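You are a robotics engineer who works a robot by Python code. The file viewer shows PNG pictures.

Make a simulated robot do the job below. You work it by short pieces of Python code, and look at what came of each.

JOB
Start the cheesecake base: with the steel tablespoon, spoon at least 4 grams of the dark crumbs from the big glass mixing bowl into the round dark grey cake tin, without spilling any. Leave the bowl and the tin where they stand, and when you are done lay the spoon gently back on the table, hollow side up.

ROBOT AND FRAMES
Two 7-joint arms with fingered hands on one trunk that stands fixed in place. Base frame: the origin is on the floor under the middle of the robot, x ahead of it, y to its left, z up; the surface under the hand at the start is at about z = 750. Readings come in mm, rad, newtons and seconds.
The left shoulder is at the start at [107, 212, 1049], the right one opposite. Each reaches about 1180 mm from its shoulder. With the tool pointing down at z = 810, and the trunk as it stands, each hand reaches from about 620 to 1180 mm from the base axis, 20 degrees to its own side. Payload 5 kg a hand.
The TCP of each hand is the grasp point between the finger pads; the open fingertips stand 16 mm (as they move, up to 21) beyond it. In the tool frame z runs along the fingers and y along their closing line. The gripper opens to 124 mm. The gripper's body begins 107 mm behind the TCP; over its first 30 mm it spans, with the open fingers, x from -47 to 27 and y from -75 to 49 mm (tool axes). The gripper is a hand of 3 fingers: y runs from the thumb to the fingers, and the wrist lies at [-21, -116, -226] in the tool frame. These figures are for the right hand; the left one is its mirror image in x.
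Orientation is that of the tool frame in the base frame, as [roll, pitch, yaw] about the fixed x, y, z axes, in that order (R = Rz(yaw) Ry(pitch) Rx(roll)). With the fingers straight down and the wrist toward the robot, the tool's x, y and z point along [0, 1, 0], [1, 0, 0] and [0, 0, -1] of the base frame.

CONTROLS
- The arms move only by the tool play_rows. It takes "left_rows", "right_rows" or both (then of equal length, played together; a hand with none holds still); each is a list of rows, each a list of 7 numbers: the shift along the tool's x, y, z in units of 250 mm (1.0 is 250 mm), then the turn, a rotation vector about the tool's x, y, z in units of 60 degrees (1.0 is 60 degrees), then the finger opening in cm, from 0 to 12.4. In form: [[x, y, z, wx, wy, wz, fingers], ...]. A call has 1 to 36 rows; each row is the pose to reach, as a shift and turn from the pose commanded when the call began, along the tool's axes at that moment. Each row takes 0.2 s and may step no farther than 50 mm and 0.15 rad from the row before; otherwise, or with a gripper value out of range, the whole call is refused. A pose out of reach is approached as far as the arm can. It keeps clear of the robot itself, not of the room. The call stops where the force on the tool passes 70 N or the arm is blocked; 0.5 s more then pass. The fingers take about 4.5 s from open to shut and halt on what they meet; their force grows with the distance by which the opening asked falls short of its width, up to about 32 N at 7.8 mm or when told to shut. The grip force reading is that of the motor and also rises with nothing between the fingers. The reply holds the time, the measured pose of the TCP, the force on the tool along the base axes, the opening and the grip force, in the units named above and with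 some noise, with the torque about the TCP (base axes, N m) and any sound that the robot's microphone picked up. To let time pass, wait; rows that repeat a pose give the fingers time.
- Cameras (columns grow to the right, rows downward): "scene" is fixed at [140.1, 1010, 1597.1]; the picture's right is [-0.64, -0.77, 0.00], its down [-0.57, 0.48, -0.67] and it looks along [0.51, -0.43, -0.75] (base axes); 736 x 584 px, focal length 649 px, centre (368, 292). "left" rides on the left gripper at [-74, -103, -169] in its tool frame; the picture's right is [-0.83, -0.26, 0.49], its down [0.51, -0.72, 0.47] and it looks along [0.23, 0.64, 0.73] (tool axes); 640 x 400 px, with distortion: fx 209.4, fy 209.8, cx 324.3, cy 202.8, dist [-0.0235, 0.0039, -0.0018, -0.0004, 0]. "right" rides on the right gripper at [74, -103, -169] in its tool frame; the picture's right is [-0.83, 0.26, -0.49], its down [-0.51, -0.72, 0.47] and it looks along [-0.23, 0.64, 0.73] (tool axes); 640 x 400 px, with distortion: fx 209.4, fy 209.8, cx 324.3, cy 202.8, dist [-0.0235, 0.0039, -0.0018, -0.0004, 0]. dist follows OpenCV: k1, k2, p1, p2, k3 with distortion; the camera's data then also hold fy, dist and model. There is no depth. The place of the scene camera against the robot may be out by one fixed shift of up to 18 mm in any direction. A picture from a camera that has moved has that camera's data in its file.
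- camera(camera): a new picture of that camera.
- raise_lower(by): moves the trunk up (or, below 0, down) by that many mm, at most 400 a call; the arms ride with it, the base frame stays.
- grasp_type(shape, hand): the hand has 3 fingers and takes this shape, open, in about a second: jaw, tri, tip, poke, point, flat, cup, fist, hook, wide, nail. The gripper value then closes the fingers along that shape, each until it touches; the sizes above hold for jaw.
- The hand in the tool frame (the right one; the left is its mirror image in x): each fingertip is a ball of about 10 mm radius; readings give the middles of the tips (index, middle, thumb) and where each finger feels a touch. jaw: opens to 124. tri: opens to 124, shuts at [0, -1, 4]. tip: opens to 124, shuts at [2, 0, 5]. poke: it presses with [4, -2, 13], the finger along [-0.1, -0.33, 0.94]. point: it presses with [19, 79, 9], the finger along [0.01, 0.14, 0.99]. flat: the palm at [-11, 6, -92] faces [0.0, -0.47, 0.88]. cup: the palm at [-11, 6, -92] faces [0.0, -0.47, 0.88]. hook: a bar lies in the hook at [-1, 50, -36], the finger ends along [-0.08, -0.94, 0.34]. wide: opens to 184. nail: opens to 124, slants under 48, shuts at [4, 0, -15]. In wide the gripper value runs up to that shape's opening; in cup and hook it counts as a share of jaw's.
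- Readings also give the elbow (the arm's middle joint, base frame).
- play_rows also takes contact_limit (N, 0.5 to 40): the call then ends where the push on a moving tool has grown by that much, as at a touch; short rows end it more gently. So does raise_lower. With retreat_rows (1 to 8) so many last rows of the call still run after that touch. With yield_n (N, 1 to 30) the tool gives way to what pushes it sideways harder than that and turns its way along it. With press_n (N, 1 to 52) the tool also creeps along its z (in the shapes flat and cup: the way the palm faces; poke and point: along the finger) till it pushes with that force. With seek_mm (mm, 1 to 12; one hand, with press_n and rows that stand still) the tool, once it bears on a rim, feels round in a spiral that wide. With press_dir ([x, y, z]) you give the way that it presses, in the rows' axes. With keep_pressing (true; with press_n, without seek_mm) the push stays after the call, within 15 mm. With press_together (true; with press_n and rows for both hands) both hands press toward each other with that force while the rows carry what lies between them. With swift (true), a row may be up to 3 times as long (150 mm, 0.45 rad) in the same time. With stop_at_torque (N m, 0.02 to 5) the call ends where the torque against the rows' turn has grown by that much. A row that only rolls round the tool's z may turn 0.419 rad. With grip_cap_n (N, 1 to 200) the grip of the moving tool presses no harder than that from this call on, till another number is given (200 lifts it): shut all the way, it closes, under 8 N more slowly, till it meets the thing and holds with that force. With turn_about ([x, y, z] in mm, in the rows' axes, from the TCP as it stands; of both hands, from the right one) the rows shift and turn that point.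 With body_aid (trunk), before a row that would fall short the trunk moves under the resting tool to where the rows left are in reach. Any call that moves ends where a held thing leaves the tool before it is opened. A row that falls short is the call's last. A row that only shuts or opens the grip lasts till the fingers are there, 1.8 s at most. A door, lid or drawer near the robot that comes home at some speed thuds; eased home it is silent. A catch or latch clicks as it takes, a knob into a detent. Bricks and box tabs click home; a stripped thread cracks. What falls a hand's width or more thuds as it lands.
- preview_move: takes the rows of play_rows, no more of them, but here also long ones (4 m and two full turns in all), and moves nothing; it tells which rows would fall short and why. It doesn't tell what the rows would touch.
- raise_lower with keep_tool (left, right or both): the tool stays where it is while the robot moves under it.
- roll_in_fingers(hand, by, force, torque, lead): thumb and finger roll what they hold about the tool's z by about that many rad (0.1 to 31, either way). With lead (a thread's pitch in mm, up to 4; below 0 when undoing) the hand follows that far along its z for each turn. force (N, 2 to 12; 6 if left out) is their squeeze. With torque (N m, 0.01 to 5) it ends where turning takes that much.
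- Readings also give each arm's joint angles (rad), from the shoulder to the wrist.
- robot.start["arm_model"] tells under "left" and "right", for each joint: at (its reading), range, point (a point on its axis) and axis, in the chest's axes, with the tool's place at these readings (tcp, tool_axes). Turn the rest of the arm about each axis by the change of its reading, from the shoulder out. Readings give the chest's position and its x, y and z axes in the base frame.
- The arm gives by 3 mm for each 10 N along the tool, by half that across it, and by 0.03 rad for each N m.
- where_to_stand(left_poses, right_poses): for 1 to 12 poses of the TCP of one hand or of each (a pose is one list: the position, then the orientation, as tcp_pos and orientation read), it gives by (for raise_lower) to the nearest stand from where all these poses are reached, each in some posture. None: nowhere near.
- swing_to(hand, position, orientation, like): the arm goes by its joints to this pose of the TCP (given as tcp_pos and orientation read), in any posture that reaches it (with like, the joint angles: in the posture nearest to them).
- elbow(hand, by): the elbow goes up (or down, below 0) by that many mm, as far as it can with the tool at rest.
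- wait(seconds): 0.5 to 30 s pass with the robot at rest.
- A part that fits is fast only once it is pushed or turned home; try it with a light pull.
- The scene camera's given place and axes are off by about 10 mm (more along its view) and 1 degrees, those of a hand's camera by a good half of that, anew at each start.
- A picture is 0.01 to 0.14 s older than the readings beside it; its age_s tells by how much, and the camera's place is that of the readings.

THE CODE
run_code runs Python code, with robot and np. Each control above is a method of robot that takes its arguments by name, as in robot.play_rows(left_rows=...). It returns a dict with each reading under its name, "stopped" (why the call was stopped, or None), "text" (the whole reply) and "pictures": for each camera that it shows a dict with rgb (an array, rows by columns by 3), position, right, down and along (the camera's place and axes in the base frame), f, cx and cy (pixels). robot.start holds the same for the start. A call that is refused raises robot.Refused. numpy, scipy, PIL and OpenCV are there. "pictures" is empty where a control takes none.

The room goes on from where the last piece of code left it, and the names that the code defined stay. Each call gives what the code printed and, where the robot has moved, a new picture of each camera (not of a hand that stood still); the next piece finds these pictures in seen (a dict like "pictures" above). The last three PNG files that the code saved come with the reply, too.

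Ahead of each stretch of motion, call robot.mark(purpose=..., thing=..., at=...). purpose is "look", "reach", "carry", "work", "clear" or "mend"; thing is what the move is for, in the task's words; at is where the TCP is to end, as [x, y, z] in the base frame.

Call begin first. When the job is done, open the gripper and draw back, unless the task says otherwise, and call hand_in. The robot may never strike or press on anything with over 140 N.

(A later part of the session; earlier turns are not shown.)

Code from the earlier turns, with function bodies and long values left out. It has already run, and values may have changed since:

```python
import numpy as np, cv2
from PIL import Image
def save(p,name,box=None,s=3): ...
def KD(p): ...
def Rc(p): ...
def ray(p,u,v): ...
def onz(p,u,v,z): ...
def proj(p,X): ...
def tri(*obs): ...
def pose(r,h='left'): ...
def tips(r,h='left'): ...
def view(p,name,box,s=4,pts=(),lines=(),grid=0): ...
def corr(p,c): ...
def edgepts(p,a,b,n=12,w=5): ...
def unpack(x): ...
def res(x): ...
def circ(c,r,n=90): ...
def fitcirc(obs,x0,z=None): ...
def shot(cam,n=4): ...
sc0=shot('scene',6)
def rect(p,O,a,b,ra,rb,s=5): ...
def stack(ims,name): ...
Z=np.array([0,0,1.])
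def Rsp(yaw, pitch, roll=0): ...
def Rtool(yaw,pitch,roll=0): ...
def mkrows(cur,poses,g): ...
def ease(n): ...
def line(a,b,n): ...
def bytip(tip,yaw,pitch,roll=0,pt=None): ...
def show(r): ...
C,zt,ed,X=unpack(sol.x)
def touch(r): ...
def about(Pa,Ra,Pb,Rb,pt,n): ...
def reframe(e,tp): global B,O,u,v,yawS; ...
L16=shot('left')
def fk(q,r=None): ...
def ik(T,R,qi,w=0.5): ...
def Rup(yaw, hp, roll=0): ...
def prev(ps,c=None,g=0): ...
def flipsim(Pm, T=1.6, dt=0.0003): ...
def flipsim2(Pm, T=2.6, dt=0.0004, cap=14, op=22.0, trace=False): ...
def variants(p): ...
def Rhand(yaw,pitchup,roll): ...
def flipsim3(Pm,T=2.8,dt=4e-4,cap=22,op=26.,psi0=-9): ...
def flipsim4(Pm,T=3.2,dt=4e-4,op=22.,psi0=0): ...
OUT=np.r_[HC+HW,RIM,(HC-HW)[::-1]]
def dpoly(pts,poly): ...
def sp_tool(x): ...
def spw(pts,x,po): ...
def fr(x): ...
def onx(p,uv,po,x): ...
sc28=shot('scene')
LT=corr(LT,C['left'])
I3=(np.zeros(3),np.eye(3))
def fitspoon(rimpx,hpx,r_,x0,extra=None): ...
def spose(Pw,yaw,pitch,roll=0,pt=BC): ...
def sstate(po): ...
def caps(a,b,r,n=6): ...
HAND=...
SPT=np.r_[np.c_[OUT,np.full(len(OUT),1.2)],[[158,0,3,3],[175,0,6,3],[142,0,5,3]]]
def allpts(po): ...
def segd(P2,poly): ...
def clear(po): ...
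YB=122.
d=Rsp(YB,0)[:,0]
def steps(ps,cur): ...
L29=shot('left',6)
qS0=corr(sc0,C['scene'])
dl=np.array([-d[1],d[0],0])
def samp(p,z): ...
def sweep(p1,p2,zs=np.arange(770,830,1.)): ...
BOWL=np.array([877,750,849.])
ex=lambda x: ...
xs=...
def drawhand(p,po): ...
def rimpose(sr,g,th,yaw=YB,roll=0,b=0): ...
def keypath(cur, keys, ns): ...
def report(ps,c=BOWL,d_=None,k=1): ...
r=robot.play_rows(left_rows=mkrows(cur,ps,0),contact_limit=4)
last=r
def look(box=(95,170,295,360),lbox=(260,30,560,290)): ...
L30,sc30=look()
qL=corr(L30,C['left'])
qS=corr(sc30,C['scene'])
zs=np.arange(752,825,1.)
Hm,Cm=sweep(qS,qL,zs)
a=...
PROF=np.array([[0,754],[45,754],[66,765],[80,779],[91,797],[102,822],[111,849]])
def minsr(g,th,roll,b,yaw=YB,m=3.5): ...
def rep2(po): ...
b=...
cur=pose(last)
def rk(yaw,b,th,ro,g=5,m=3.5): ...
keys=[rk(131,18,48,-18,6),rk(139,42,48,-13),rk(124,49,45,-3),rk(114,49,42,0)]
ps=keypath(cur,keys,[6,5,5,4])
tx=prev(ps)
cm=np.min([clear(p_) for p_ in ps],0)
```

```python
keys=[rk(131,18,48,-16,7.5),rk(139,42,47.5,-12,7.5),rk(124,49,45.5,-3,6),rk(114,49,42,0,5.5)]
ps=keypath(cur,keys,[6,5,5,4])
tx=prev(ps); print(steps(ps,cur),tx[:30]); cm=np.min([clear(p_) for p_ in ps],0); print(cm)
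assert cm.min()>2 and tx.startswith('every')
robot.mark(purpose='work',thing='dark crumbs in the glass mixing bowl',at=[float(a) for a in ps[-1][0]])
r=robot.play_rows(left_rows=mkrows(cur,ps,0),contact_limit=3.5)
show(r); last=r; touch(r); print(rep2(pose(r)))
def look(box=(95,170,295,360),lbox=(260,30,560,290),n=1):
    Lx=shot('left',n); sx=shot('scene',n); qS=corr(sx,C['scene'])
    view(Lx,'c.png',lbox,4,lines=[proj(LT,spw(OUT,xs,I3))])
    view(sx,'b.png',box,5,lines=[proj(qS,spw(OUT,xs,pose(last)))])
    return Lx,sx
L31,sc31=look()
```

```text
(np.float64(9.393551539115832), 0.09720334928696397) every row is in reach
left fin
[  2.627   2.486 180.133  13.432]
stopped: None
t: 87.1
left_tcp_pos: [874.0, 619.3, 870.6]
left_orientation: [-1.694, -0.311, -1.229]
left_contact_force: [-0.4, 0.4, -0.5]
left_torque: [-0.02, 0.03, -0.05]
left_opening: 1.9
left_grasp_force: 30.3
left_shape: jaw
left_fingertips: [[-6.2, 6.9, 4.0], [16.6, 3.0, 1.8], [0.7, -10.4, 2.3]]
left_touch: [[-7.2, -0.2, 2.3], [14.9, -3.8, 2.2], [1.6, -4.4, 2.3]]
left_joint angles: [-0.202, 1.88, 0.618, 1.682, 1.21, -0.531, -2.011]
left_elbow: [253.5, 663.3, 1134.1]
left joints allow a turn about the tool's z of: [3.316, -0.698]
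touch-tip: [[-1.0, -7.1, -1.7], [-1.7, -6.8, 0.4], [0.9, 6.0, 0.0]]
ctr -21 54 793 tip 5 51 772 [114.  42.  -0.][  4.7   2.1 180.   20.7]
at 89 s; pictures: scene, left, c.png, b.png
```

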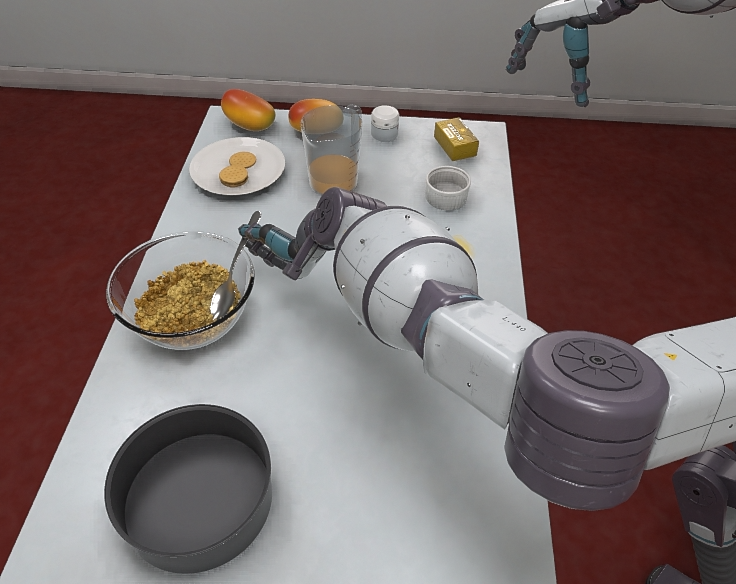

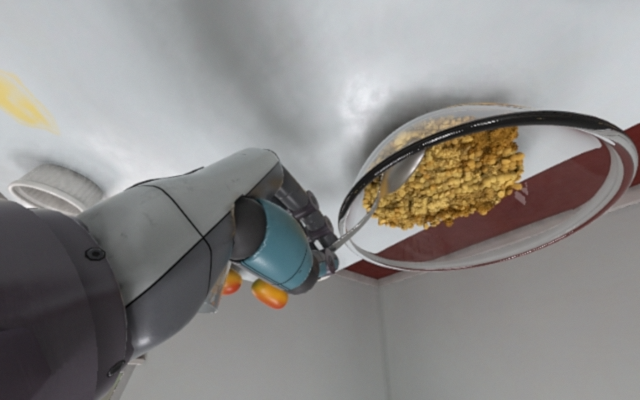

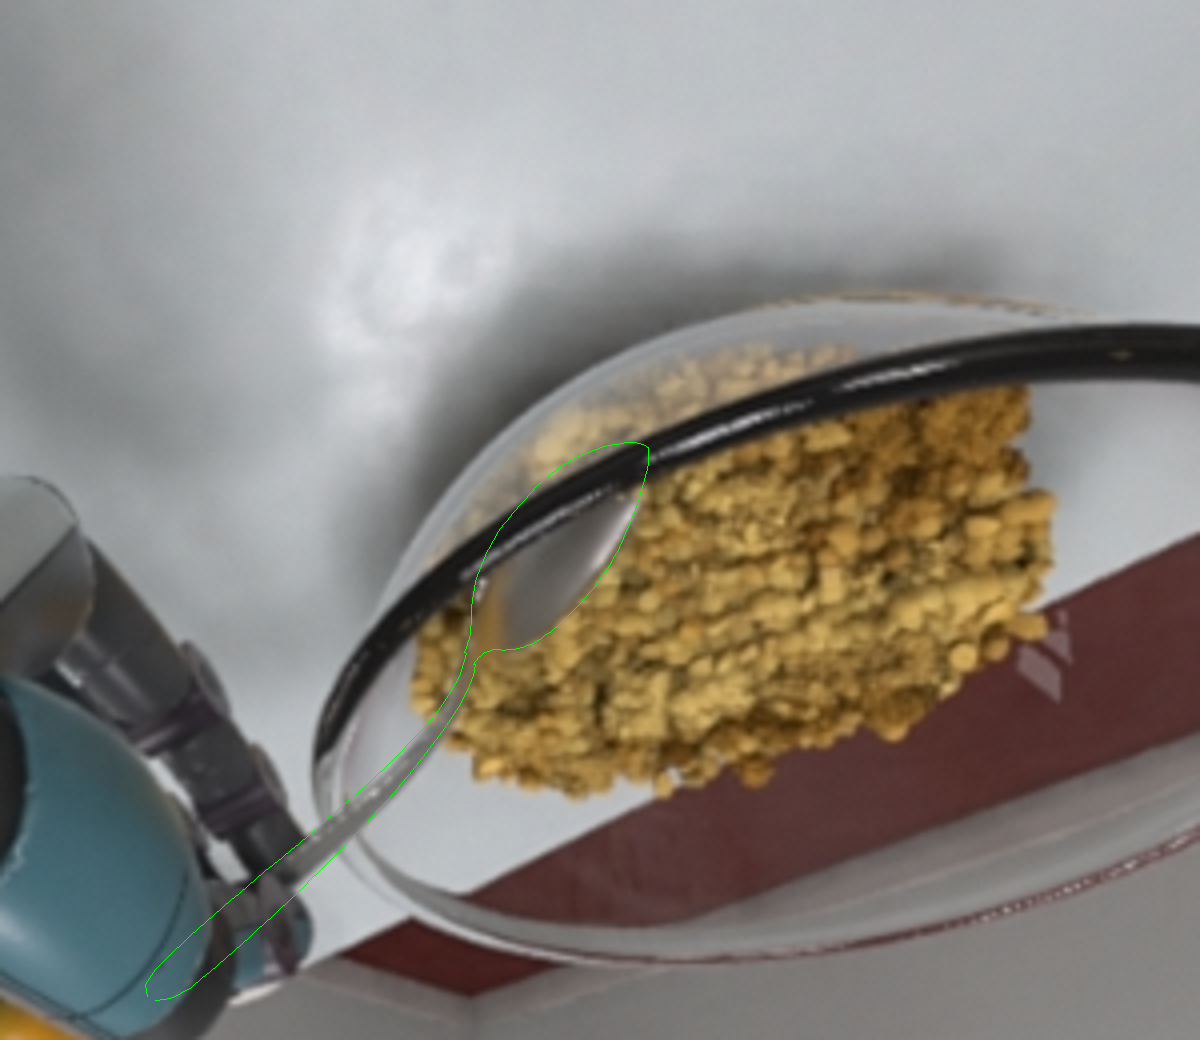

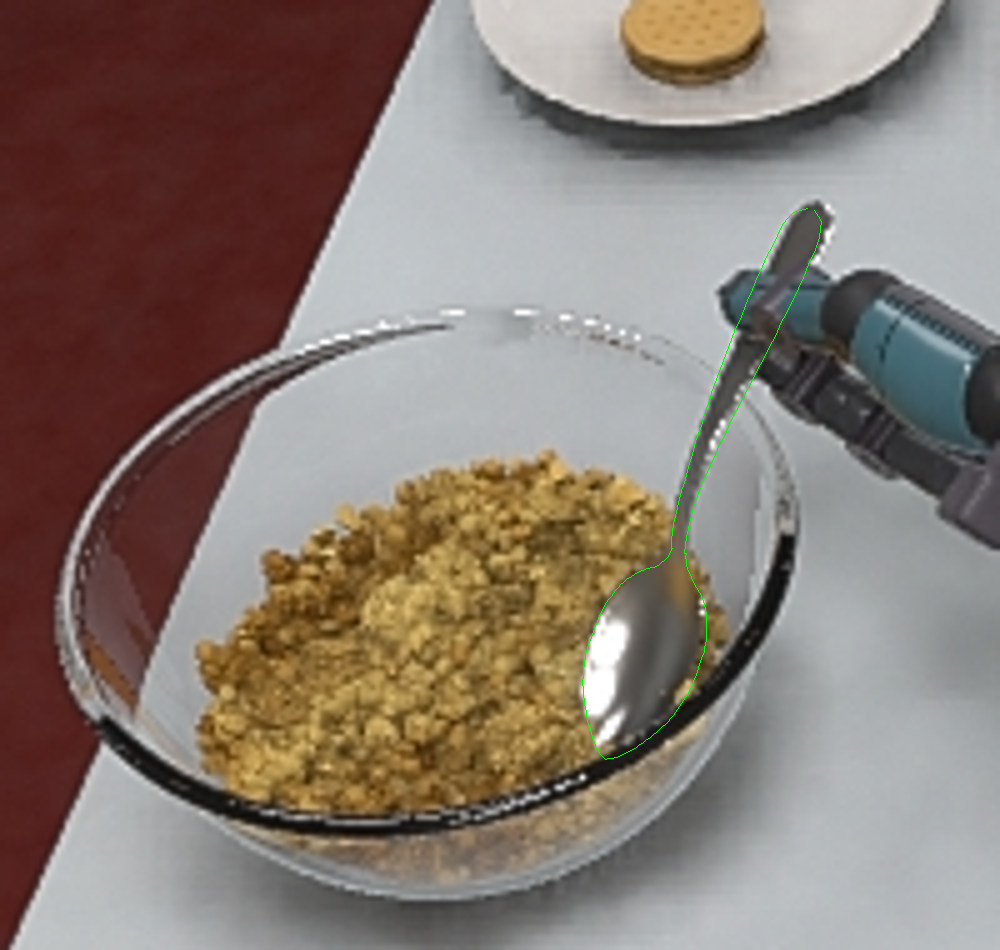

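```python
L31=shot('left',5); sc31=shot('scene',5); R31=shot('right',5)
def crop(p,box,s): 
    im=Image.fromarray(p['rgb']).crop(box); return im.resize((im.width*s,im.height*s),Image.LANCZOS)
bx=(128,250,252,350)
ims=[crop(p,bx,6) for p in (sc0,sc28,sc30,sc31)]
o=Image.new('RGB',(ims[0].width*2,ims[0].height*2))
for i,im in enumerate(ims): o.paste(im,((i%2)*im.width,(i//2)*im.height))
o.save('a.png')
crop(L31,(340,95,540,240),7).save('b.png')
o=Image.new('RGB',(1700,880)); o.paste(crop(L16,(230,0,370,110),8),(0,0)); o.paste(crop(R31,(0,0,70,110),8),(1120,0)); o.save('c.png')
Hm,Cm=sweep(corr(sc31,C['scene']),corr(L31,C['left']),zs)
print(np.where(Cm>.4,Hm,0)[20:181:10,20:191:10].astype(int))
```

```text
[[  0   0   0   0   0   0   0   0   0 783 754 764 772 753 758 758 775 780]
 [  0 821 821   0 795 799 803   0   0 752 752 763 770 776 778 755 766 771]
 [  0   0   0   0   0   0 808 802   0 752 753 758 767 774 777 782 784 756]
 [  0   0   0   0 761   0   0 801   0   0 754   0   0   0 779 783 752 753]
 [  0   0 753 754 757 761   0   0 790 791 792   0   0 814   0   0 752 752]
 [752 752 752 752 755 759   0   0 803 790 791   0   0   0   0   0   0 752]
 [752 800 802 765 794 794 781 783 803 789 790   0   0   0   0   0   0   0]
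 [797 798 800 803 793 792 781 782 783 785 787 785   0   0   0   0 797 752]
 [  0 797 799   0 793 791 782 783 784 786 786 785 785   0   0   0   0   0]
 [  0 796 798   0 797 798 798 789 787 787 788 788 785 785   0   0   0   0]
 [806   0 798 799 798 799 799 797 795 787 788 789 790 823   0   0   0   0]
 [805 805 797 798 800 801 800 798 796 795 787 795 794 794   0 786 787 787]
 [804 805 796 797   0   0 797 797 798 794 794 794 794 794   0 785 785 785]
 [802 801 799 796   0   0 796 797 798   0 821 822   0   0 768 784 784   0]
 [  0   0 798 796 795 795 794 794 795 796   0   0 776 799   0   0   0   0]
 [  0   0   0   0   0   0 793 793 793   0 753   0   0   0   0 801 801 814]
 [  0   0   0   0   0   0 769 769   0   0 752   0   0   0   0   0 814   0]]
at 96 s; pictures: a.png, b.png, c.png
```

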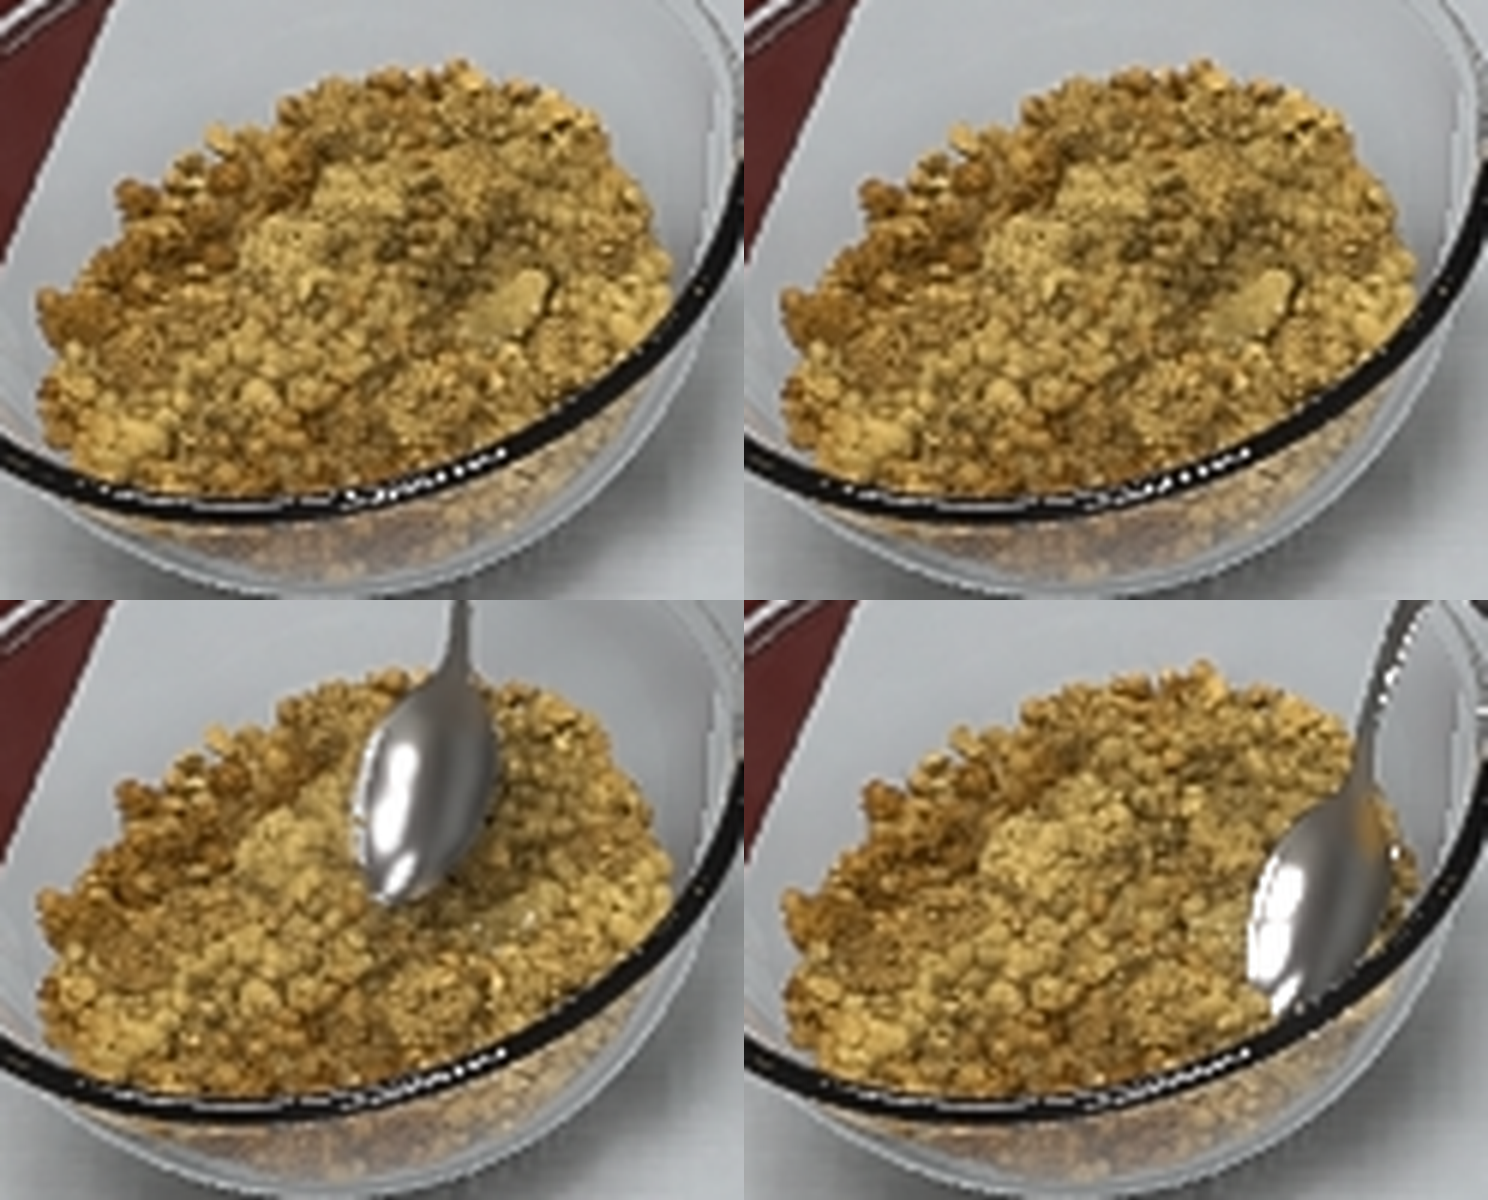

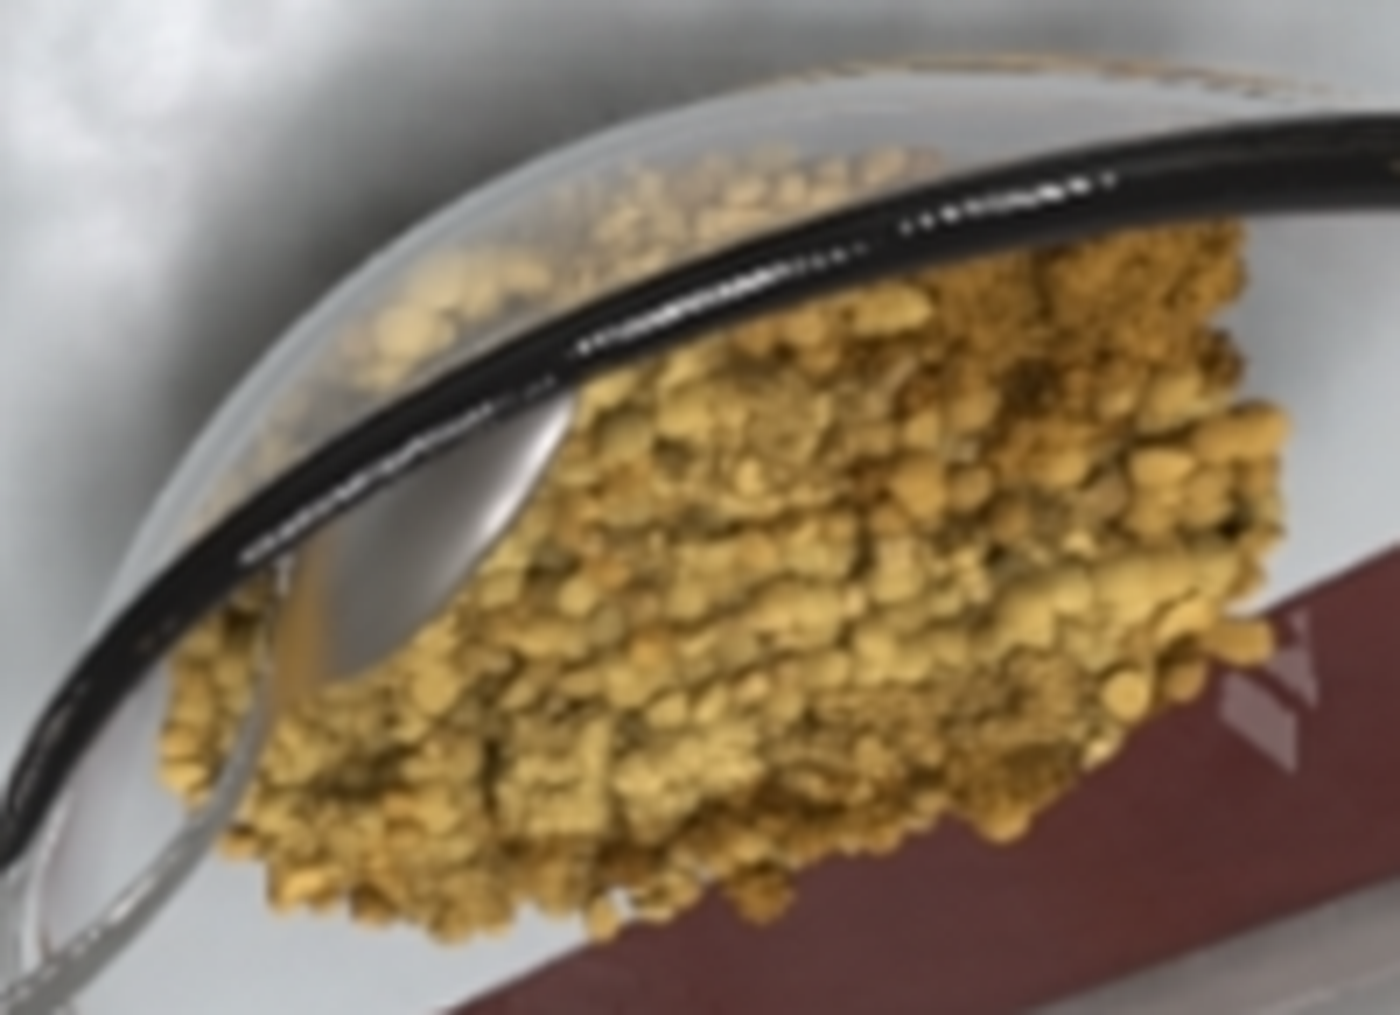

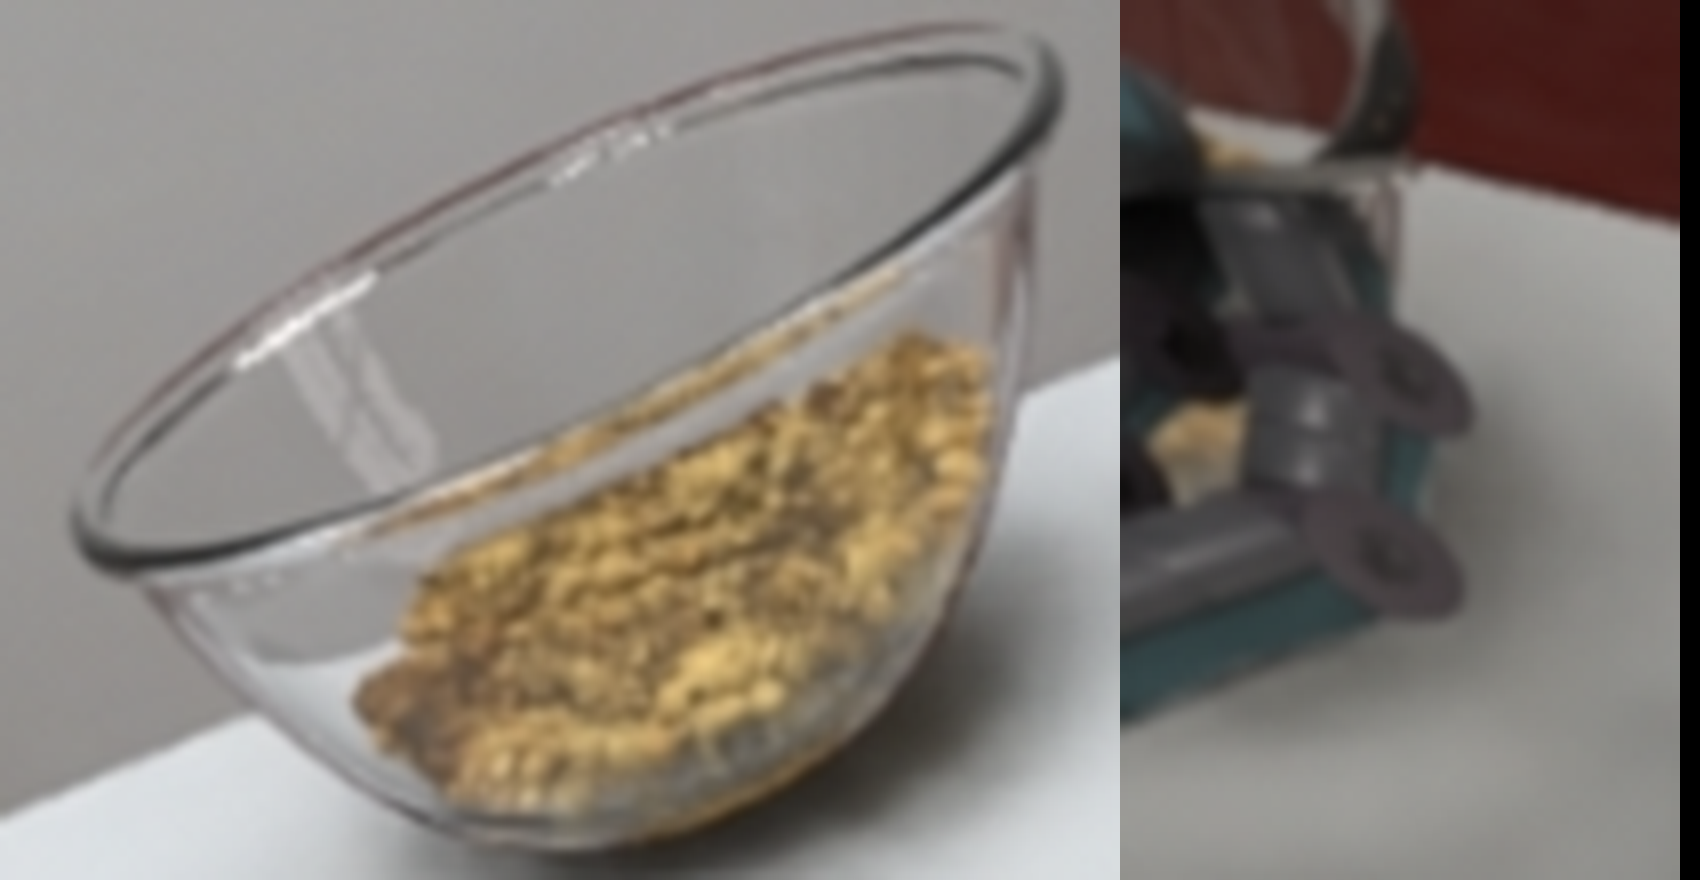

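```python
q16=corr(L16,C['left'])
sil=[(q16,[(230+x/8-.5,y/8-.5) for x,y in [(150,595),(230,685),(330,765),(450,828),(550,848),(680,828),(800,770),(900,690),(970,580),(1015,430),(1032,270)]]),(qS0,[(140,335),(150,341.3),(165,347),(182,349.3),(200,347),(220,338),(235,324.5),(243,311)])]
for p_,l in sil:
    for uv in l:
        o,dd=ray(p_,*uv); zz=np.array([750,755,760,770,780,800,820,840.]); Pp=o+dd*((zz-o[2])/dd[2])[:,None]; print(np.hypot(*(Pp-BOWL)[:,:2].T).round())
TP=np.array([194,0,14.5])
def minpitch(tipw,yaw,roll,m=4):
    best=None
    for th in range(80,-1,-1):
        po=spose(tipw,yaw,th,roll,TP); X_,r_=allpts(po); k=np.r_[np.ones(len(HAND),bool),SPT[:,0]<125]
        c=(segd(np.c_[np.hypot(*(X_[k]-BOWL)[:,:2].T),X_[k,2]],PROF)-r_[k]-3.5).min()
        if c<m: break
        best=th
    return best
for b in (-20,-35,-50):
    for ro in (0,12):
        row=[]
        for a,z in [(-40,760),(-20,758),(0,758),(20,758)]+[(np.sqrt(max(rr*rr-b*b,0)),zz) for rr,zz in((60,766),(75,780),(86,797),(94,815),(100,830),(104,842))]:
            row.append((int(a),z,minpitch(BOWL*[1,1,0]+a*d+b*dl+z*Z,YB,ro)))
        print(b,ro,row)
```

```text
[364. 344. 325. 286. 249. 178. 122. 109.]
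[230. 215. 200. 172. 146. 108. 105. 140.]
[132. 122. 113.  98.  90.  99. 134. 180.]
[ 71.  69.  70.  76.  89. 126. 168. 213.]
[ 53.  59.  67.  84. 103. 144. 186. 229.]
[ 48.  59.  69.  90. 111. 153. 195. 238.]
[ 48.  57.  67.  88. 109. 151. 193. 236.]
[ 56.  60.  67.  83. 101. 142. 184. 228.]
[ 81.  77.  75.  77.  87. 120. 162. 208.]
[152. 140. 129. 111.  97.  96. 125. 171.]
[271. 255. 238. 206. 175. 124. 101. 125.]
[ 87.  86.  86.  87.  88.  93. 102. 112.]
[ 76.  77.  78.  81.  85.  94. 105. 118.]
[ 67.  69.  72.  78.  84.  97. 111. 126.]
[ 62.  66.  70.  77.  85. 101. 117. 133.]
[ 62.  66.  70.  78.  86. 103. 119. 136.]
[ 66.  69.  73.  80.  87. 102. 118. 134.]
[ 75.  77.  79.  83.  88. 100. 113. 127.]
[ 87.  87.  87.  89.  91.  98. 108. 119.]
-20 0 [(-40, 760, 72), (-20, 758, 73), (0, 758, 70), (20, 758, 66), (56, 766, 55), (72, 780, 45), (83, 797, 38), (91, 815, 31), (97, 830, 26), (102, 842, 21)]
-20 12 [(-40, 760, 68), (-20, 758, 64), (0, 758, 60), (20, 758, 57), (56, 766, 45), (72, 780, 38), (83, 797, 31), (91, 815, 24), (97, 830, 18), (102, 842, 14)]
-35 0 [(-40, 760, 71), (-20, 758, 70), (0, 758, 66), (20, 758, 60), (48, 766, 51), (66, 780, 44), (78, 797, 37), (87, 815, 30), (93, 830, 25), (97, 842, 20)]
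-35 12 [(-40, 760, 68), (-20, 758, 62), (0, 758, 60), (20, 758, 56), (48, 766, 44), (66, 780, 37), (78, 797, 30), (87, 815, 23), (93, 830, 17), (97, 842, 13)]
-50 0 [(-40, 760, 71), (-20, 758, 68), (0, 758, 63), (20, 758, 60), (33, 766, 54), (55, 780, 44), (69, 797, 36), (79, 815, 29), (86, 830, 23), (91, 842, 19)]
-50 12 [(-40, 760, 67), (-20, 758, 62), (0, 758, 60), (20, 758, 55), (33, 766, 49), (55, 780, 37), (69, 797, 29), (79, 815, 22), (86, 830, 16), (91, 842, 11)]
at 96 s; pictures: none, as the robot has not moved
```

```python
PROF=np.array([[0,751.5],[46,751.5],[56.5,755.3],[65,760.6],[75.5,770.5],[83.5,780.2],[93.2,799.6],[100.3,819.8],[108.2,839.6],[111,849]])
def tk(a,b,z,th,ro,yaw):
    d_=Rsp(yaw,0)[:,0]; l_=np.array([-d_[1],d_[0],0]); return spose(BOWL*[1,1,0]+a*d_+b*l_+z*Z,yaw,th,ro,TP)
def wk(b,z,th,ro,yaw,m=2.5):
    for a in np.arange(20,110,.5):
        if clear(tk(a+.5,b,z,th,ro,yaw))[1]<m: return tk(a,b,z,th,ro,yaw)
cur=pose(last)
def stroke(yw,b=-28):
    return [tk(-48,b,815,68,10,yw),tk(-36,b,782,68,10,yw),tk(-15,b,759,66,11,yw),tk(15,b,758,61,12,yw),wk(b,760,53,12,yw),wk(b,770,45,12,yw),wk(b,785,39,12,yw),wk(b,800,33,11,yw)]
for yw in (105,122,140):
    keys=[rimpose(95,20,45,114,0,45),tk(-30,5,822,60,6,(114+yw)/2)]+stroke(yw)
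    ps=keypath(cur,keys,[4,5,5,4,4,4,4,4,4,4]); qi=np.array(last['left_joint angles']); Q=[]
    for po in ps: qi,er=ik(*po,qi); Q.append(qi)
    Q=np.array(Q); print(yw,np.min([clear(p_) for p_ in ps],0),Q.min(0).round(2),Q.max(0).round(2),abs(np.diff(Q,axis=0)).max(0).round(2),prev(ps[1::2])[:25])
    if yw==122:
        for p_ in ps[1::2]: print(rep2(p_))
```

```text
105 [  7.167   1.679 122.265   6.679] [-1.1   1.82  0.62  1.23  1.22 -1.01 -2.95] [-0.15  1.89  1.94  1.68  2.24 -0.5  -2.01] [0.43 0.03 0.56 0.06 0.24 0.13 0.22] every row is in reach
lef
122 [  7.176   1.679 125.834   6.679] [-0.61  1.88  0.62  1.24  1.22 -0.78 -2.88] [-0.16  1.98  1.11  1.68  2.28 -0.49 -2.02] [0.06 0.01 0.07 0.05 0.17 0.02 0.12] every row is in reach
lef
ctr -27 54 802 tip -1 51 780 [114.  43.  -0.][ 12.4   7.1 187.8  28.9]
ctr -35 50 817 tip -10 47 794 [114.  45.  -0.][ 24.5  13.4 198.4  42.7]
ctr -40 37 833 tip -17 34 808 [115.  50.   2.][ 34.6  28.3 201.6  57. ]
ctr -45 17 848 tip -25 15 820 [117.  57.   5.][ 50.2  41.1 200.4  69.2]
ctr -52 0 850 tip -34 -1 821 [119.  62.   7.][ 56.8  39.9 194.8  69.9]
ctr -60 -18 849 tip -44 -19 818 [121.  66.   9.][ 59.5  29.3 189.5  67.2]
ctr -63 -28 846 tip -48 -28 815 [122.  68.  10.][ 58.5  21.8 185.1  63.8]
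ctr -58 -28 832 tip -43 -28 801 [122.  68.  10.][ 44.5  20.2 171.1  49.9]
ctr -51 -28 813 tip -36 -28 782 [122.  68.  10.][ 26.4  19.2 151.7  30.8]
ctr -42 -28 798 tip -27 -28 768 [122.  67.  10.][ 15.5  11.3 137.   16.3]
ctr -31 -28 789 tip -15 -28 759 [122.  66.  11.][ 11.    2.8 128.    7.8]
ctr -17 -28 788 tip -0 -28 758 [122.  64.  12.][ 12.8   1.7 125.8   6.7]
ctr -3 -28 787 tip 15 -28 758 [122.  61.  12.][ 13.3   1.8 127.2   6.8]
ctr 8 -28 786 tip 28 -28 759 [122.  57.  12.][ 12.9   2.5 132.7   7.5]
ctr 17 -28 786 tip 39 -28 760 [122.  53.  12.][ 12.9   2.6 140.    8.8]
ctr 25 -28 788 tip 49 -28 764 [122.  49.  12.][ 12.5   2.6 149.2  12.7]
ctr 33 -28 793 tip 58 -28 770 [122.  45.  12.][ 11.3   2.5 159.4  18.8]
ctr 39 -28 798 tip 66 -28 777 [122.  42.  12.][ 12.3   2.4 168.5  25.9]
ctr 45 -28 805 tip 72 -28 785 [122.  39.  12.][ 14.    2.6 171.2  33.8]
ctr 49 -28 812 tip 78 -28 794 [122.  35.  11.][ 13.8   2.4 167.2  43.2]
ctr 51 -28 817 tip 81 -28 800 [122.  33.  11.][ 13.    2.6 165.1  48.8]
140 [  7.177   1.679 140.83    6.679] [-0.34  1.88  0.54  1.23  1.22 -0.7  -2.15] [-0.17  2.18  0.72  1.68  1.8  -0.27 -1.96] [0.02 0.02 0.02 0.05 0.1  0.03 0.05] every row is in reach
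lef
at 96 s; pictures: scene
```

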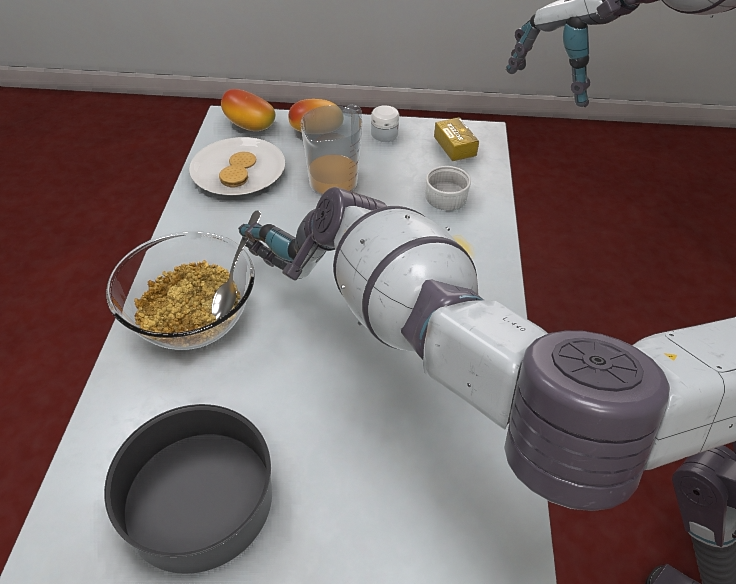

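```python
yw=125.; b=-28
cur=pose(last)
keys=[rimpose(95,20,45,114,0,45),tk(-30,5,824,59,6,120),tk(-48,b,816,67,10,yw)]
ps=keypath(cur,keys,[4,4,4]); assert np.min([clear(p_) for p_ in ps])>1.5
robot.mark(purpose='work',thing='dark crumbs in the glass mixing bowl',at=[float(a) for a in ps[-1][0]])
r=robot.play_rows(left_rows=mkrows(cur,ps,0)); last=r; print(r['stopped'],rep2(pose(r)))
cur=pose(last)
keys=[tk(-36,b,782,67,10,yw),tk(-15,b,760,65,11,yw),tk(15,b,759,59,12,yw),wk(b,760.5,51,12,yw),wk(b,770,43,12,yw),wk(b,785,37,12,yw)]
ps=keypath(cur,keys,[5,4,4,4,4,4]); cm=np.min([clear(p_) for p_ in ps],0); print(cm); assert cm.min()>1.5 and cm[0]>5
robot.mark(purpose='work',thing='dark crumbs in the glass mixing bowl',at=[float(a) for a in ps[-1][0]])
r=robot.play_rows(left_rows=mkrows(cur,ps,0),contact_limit=4)
show(r); last=r; touch(r); print(rep2(pose(r)))
L32,sc32=look()
```

```text
None ctr -61 -34 848 tip -46 -34 818 [124.  67.   9.][ 59.9  20.4 193.2  66.8]
[  6.664   2.393 133.052   7.702]
stopped: None
t: 105.0
left_tcp_pos: [923.1, 720.7, 874.2]
left_orientation: [-1.878, -0.243, -1.122]
left_contact_force: [0.2, -0.5, -0.5]
left_torque: [-0.01, -0.04, -0.01]
left_opening: 0.7
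left_grasp_force: 30.5
left_shape: jaw
left_fingertips: [[-4.9, 7.5, 3.6], [14.7, 4.4, 3.8], [3.2, -10.6, 1.9]]
left_touch: [[-5.7, 0.7, 3.1], [15.3, -1.6, 2.8], [3.8, -3.2, 3.4]]
left_joint angles: [-0.36, 2.028, 0.731, 1.258, 1.782, -0.681, -2.539]
left_elbow: [316.4, 628.0, 1144.1]
left joints allow a turn about the tool's z of: [3.491, -1.222]
touch-tip: [[-0.8, -6.8, -0.5], [0.6, -6.0, -1.0], [0.6, 7.4, 1.5]]
ctr 47 -24 804 tip 75 -22 785 [125.  37.  12.][  9.7   2.3 166.3  34.2]
at 107 s; pictures: scene, left, c.png, b.png
```

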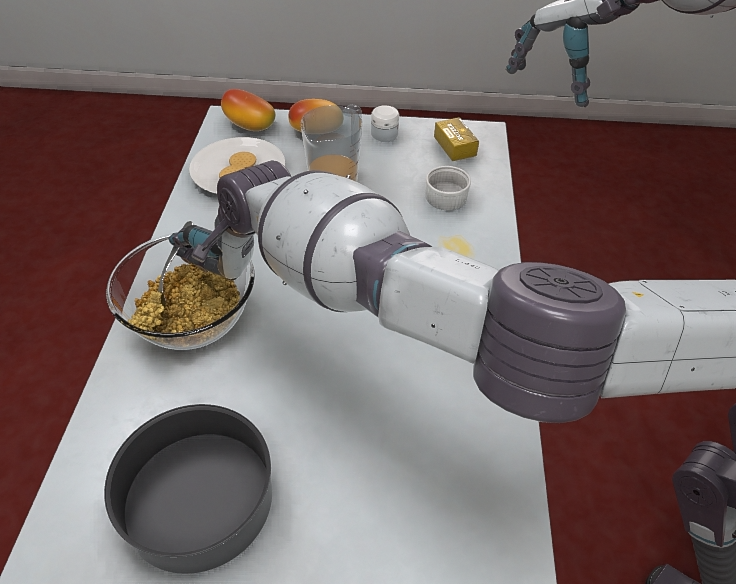

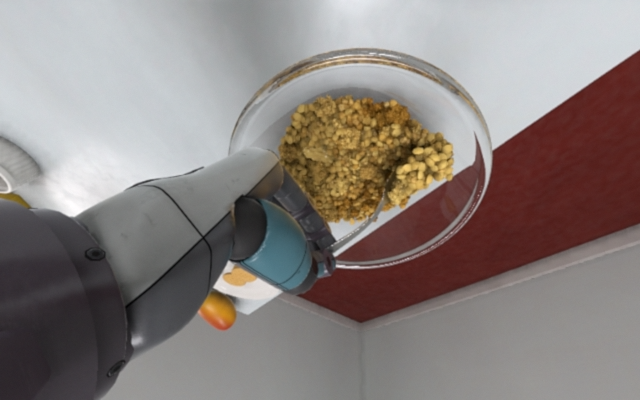

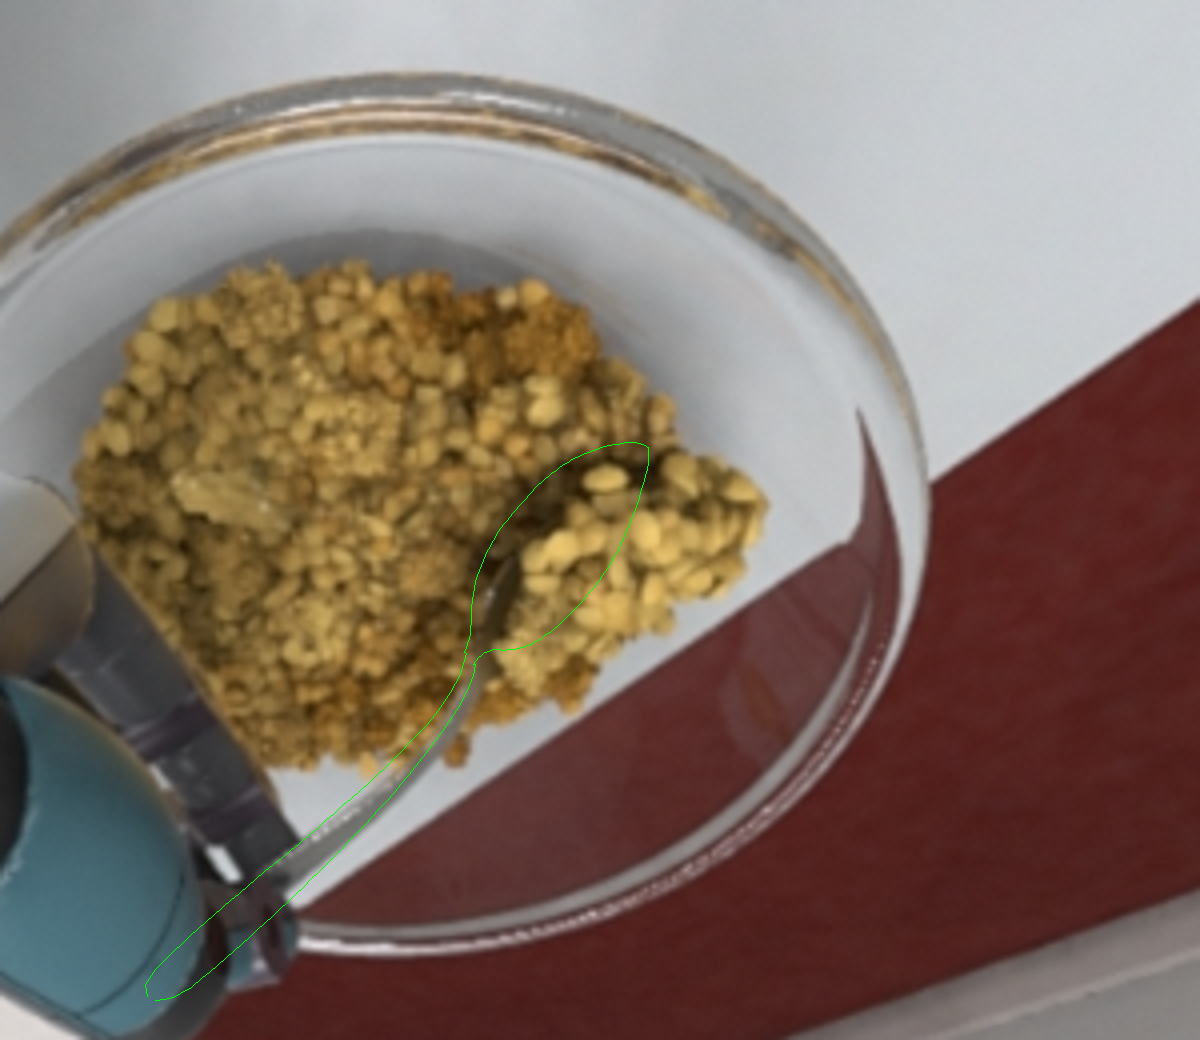

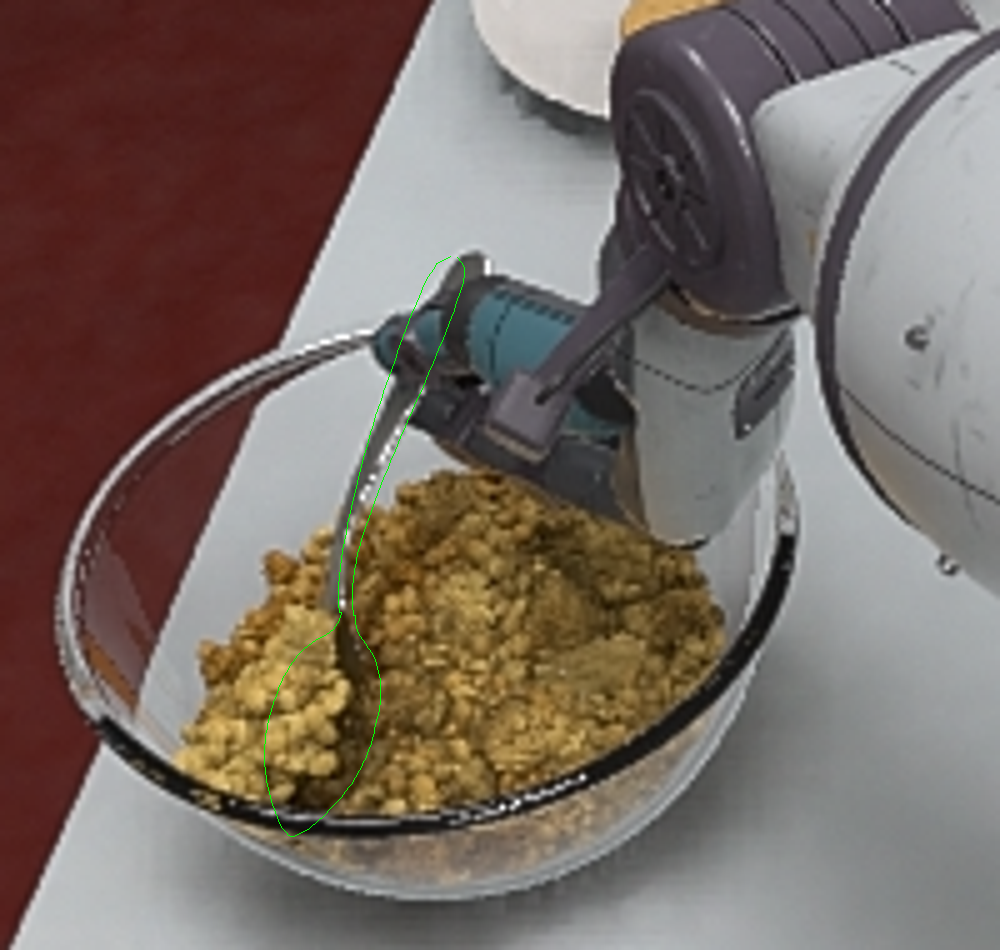

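```python
qL=corr(L32,C['left']); qS=corr(sc32,C['scene'])
X_,er=tri((qL,451,156),(qS,132,323)); print(X_,er,np.hypot(*(X_-BOWL)[:2]))
cur=pose(last)
keys=[wk(b,798,31,11,yw,3),wk(b,810,26,10,yw,3)]
ps=keypath(cur,keys,[4,4]); cm=np.min([clear(p_) for p_ in ps],0); print(cm); assert cm.min()>1.5 and cm[0]>4.5 and X_[2]<830
robot.mark(purpose='work',thing='dark crumbs in the glass mixing bowl',at=[float(a) for a in ps[-1][0]])
r=robot.play_rows(left_rows=mkrows(cur,ps,0),contact_limit=3)
show(r); last=r; touch(r); print(rep2(pose(r)))
L33,sc33=look()
```

```text
[856.106 843.935 829.188] [5.6, 5.6] 96.23042257262152
[  2.999   2.395 158.854  35.563]
Traceback (most recent call last):
  File "code71", line 5, in <module>
    ps=keypath(cur,keys,[4,4]); cm=np.min([clear(p_) for p_ in ps],0); print(cm); assert cm.min()>1.5 and cm[0]>4.5 and X_[2]<830
                                                                                         ^^^^^^^^^^^^^^^^^^^^^^^^^^^^^^^^^^^^^^^^
AssertionError
at 107 s; pictures: none, as the robot has not moved
```

```python
def lowk(a,b,z,ro,yaw,m=5):
    th=minpitch(spw(TP,xs,tk(a,b,z,30,ro,yaw))[0],yaw,ro,m); return tk(a,b,z,max(th,3),ro,yaw)
keys=[lowk(79,b,798,11,yw),lowk(82,b,809,10,yw),lowk(78,b,822,9,yw),lowk(70,b,840,6,yw),lowk(60,b+5,865,3,yw),lowk(52,b+12,893,0,yw,8)]
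ps=keypath(cur,keys,[4,3,3,4,5,7]); cm=np.min([clear(p_) for p_ in ps],0); print(cm)
for p_ in keys: print(rep2(p_))
assert cm.min()>1.5 and cm[0]>4.3
robot.mark(purpose='work',thing='dark crumbs in the glass mixing bowl',at=[float(a) for a in ps[-1][0]])
r=robot.play_rows(left_rows=mkrows(cur,ps,0),contact_limit=3)
show(r); last=r; touch(r); print(rep2(pose(r)))
L33,sc33=look(n=3)
```

```text
[  4.802   2.28  160.403  35.51 ]
ctr 50 -25 814 tip 80 -24 798 [125.  31.  11.][  5.6   3.  163.   46.8]
ctr 52 -25 823 tip 83 -24 809 [125.  28.  10.][  7.1   4.6 160.4  57.5]
ctr 48 -25 834 tip 79 -24 822 [125.  24.   9.][  6.9  12.5 163.7  69.1]
ctr 39 -26 850 tip 71 -24 840 [125.  20.   6.][  5.1  25.9 171.6  85.6]
ctr 28 -21 873 tip 61 -20 865 [125.  17.   3.][  5.9  44.7 181.6 104.8]
ctr 19 -15 897 tip 53 -13 893 [125.  10.   0.][  9.   60.7 193.2 111.3]
stopped: None
t: 113.3
left_tcp_pos: [943.0, 673.9, 911.2]
left_orientation: [-1.74, 0.244, -1.044]
left_contact_force: [-0.8, -0.9, -0.4]
left_torque: [-0.03, -0.04, 0.02]
left_opening: 0.7
left_grasp_force: 30.5
left_shape: jaw
left_fingertips: [[-5.6, 7.8, 4.5], [17.8, 2.9, 3.2], [2.5, -11.2, 1.8]]
left_touch: [[-7.1, 0.6, 2.4], [16.6, -3.0, 2.7], [3.5, -3.1, 3.0]]
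left_joint angles: [-0.257, 2.292, 0.473, 1.381, 1.25, -0.838, -2.028]
left_elbow: [387.5, 559.2, 1221.3]
left joints allow a turn about the tool's z of: [2.269, -1.571]
touch-tip: [[-1.5, -7.2, -2.1], [-1.2, -5.9, -0.5], [1.0, 8.1, 1.2]]
ctr 18 -15 893 tip 52 -14 889 [125.  10.   0.][  5.4  57.2 192.7 107.8]
at 113 s; pictures: scene, left, c.png, b.png
```

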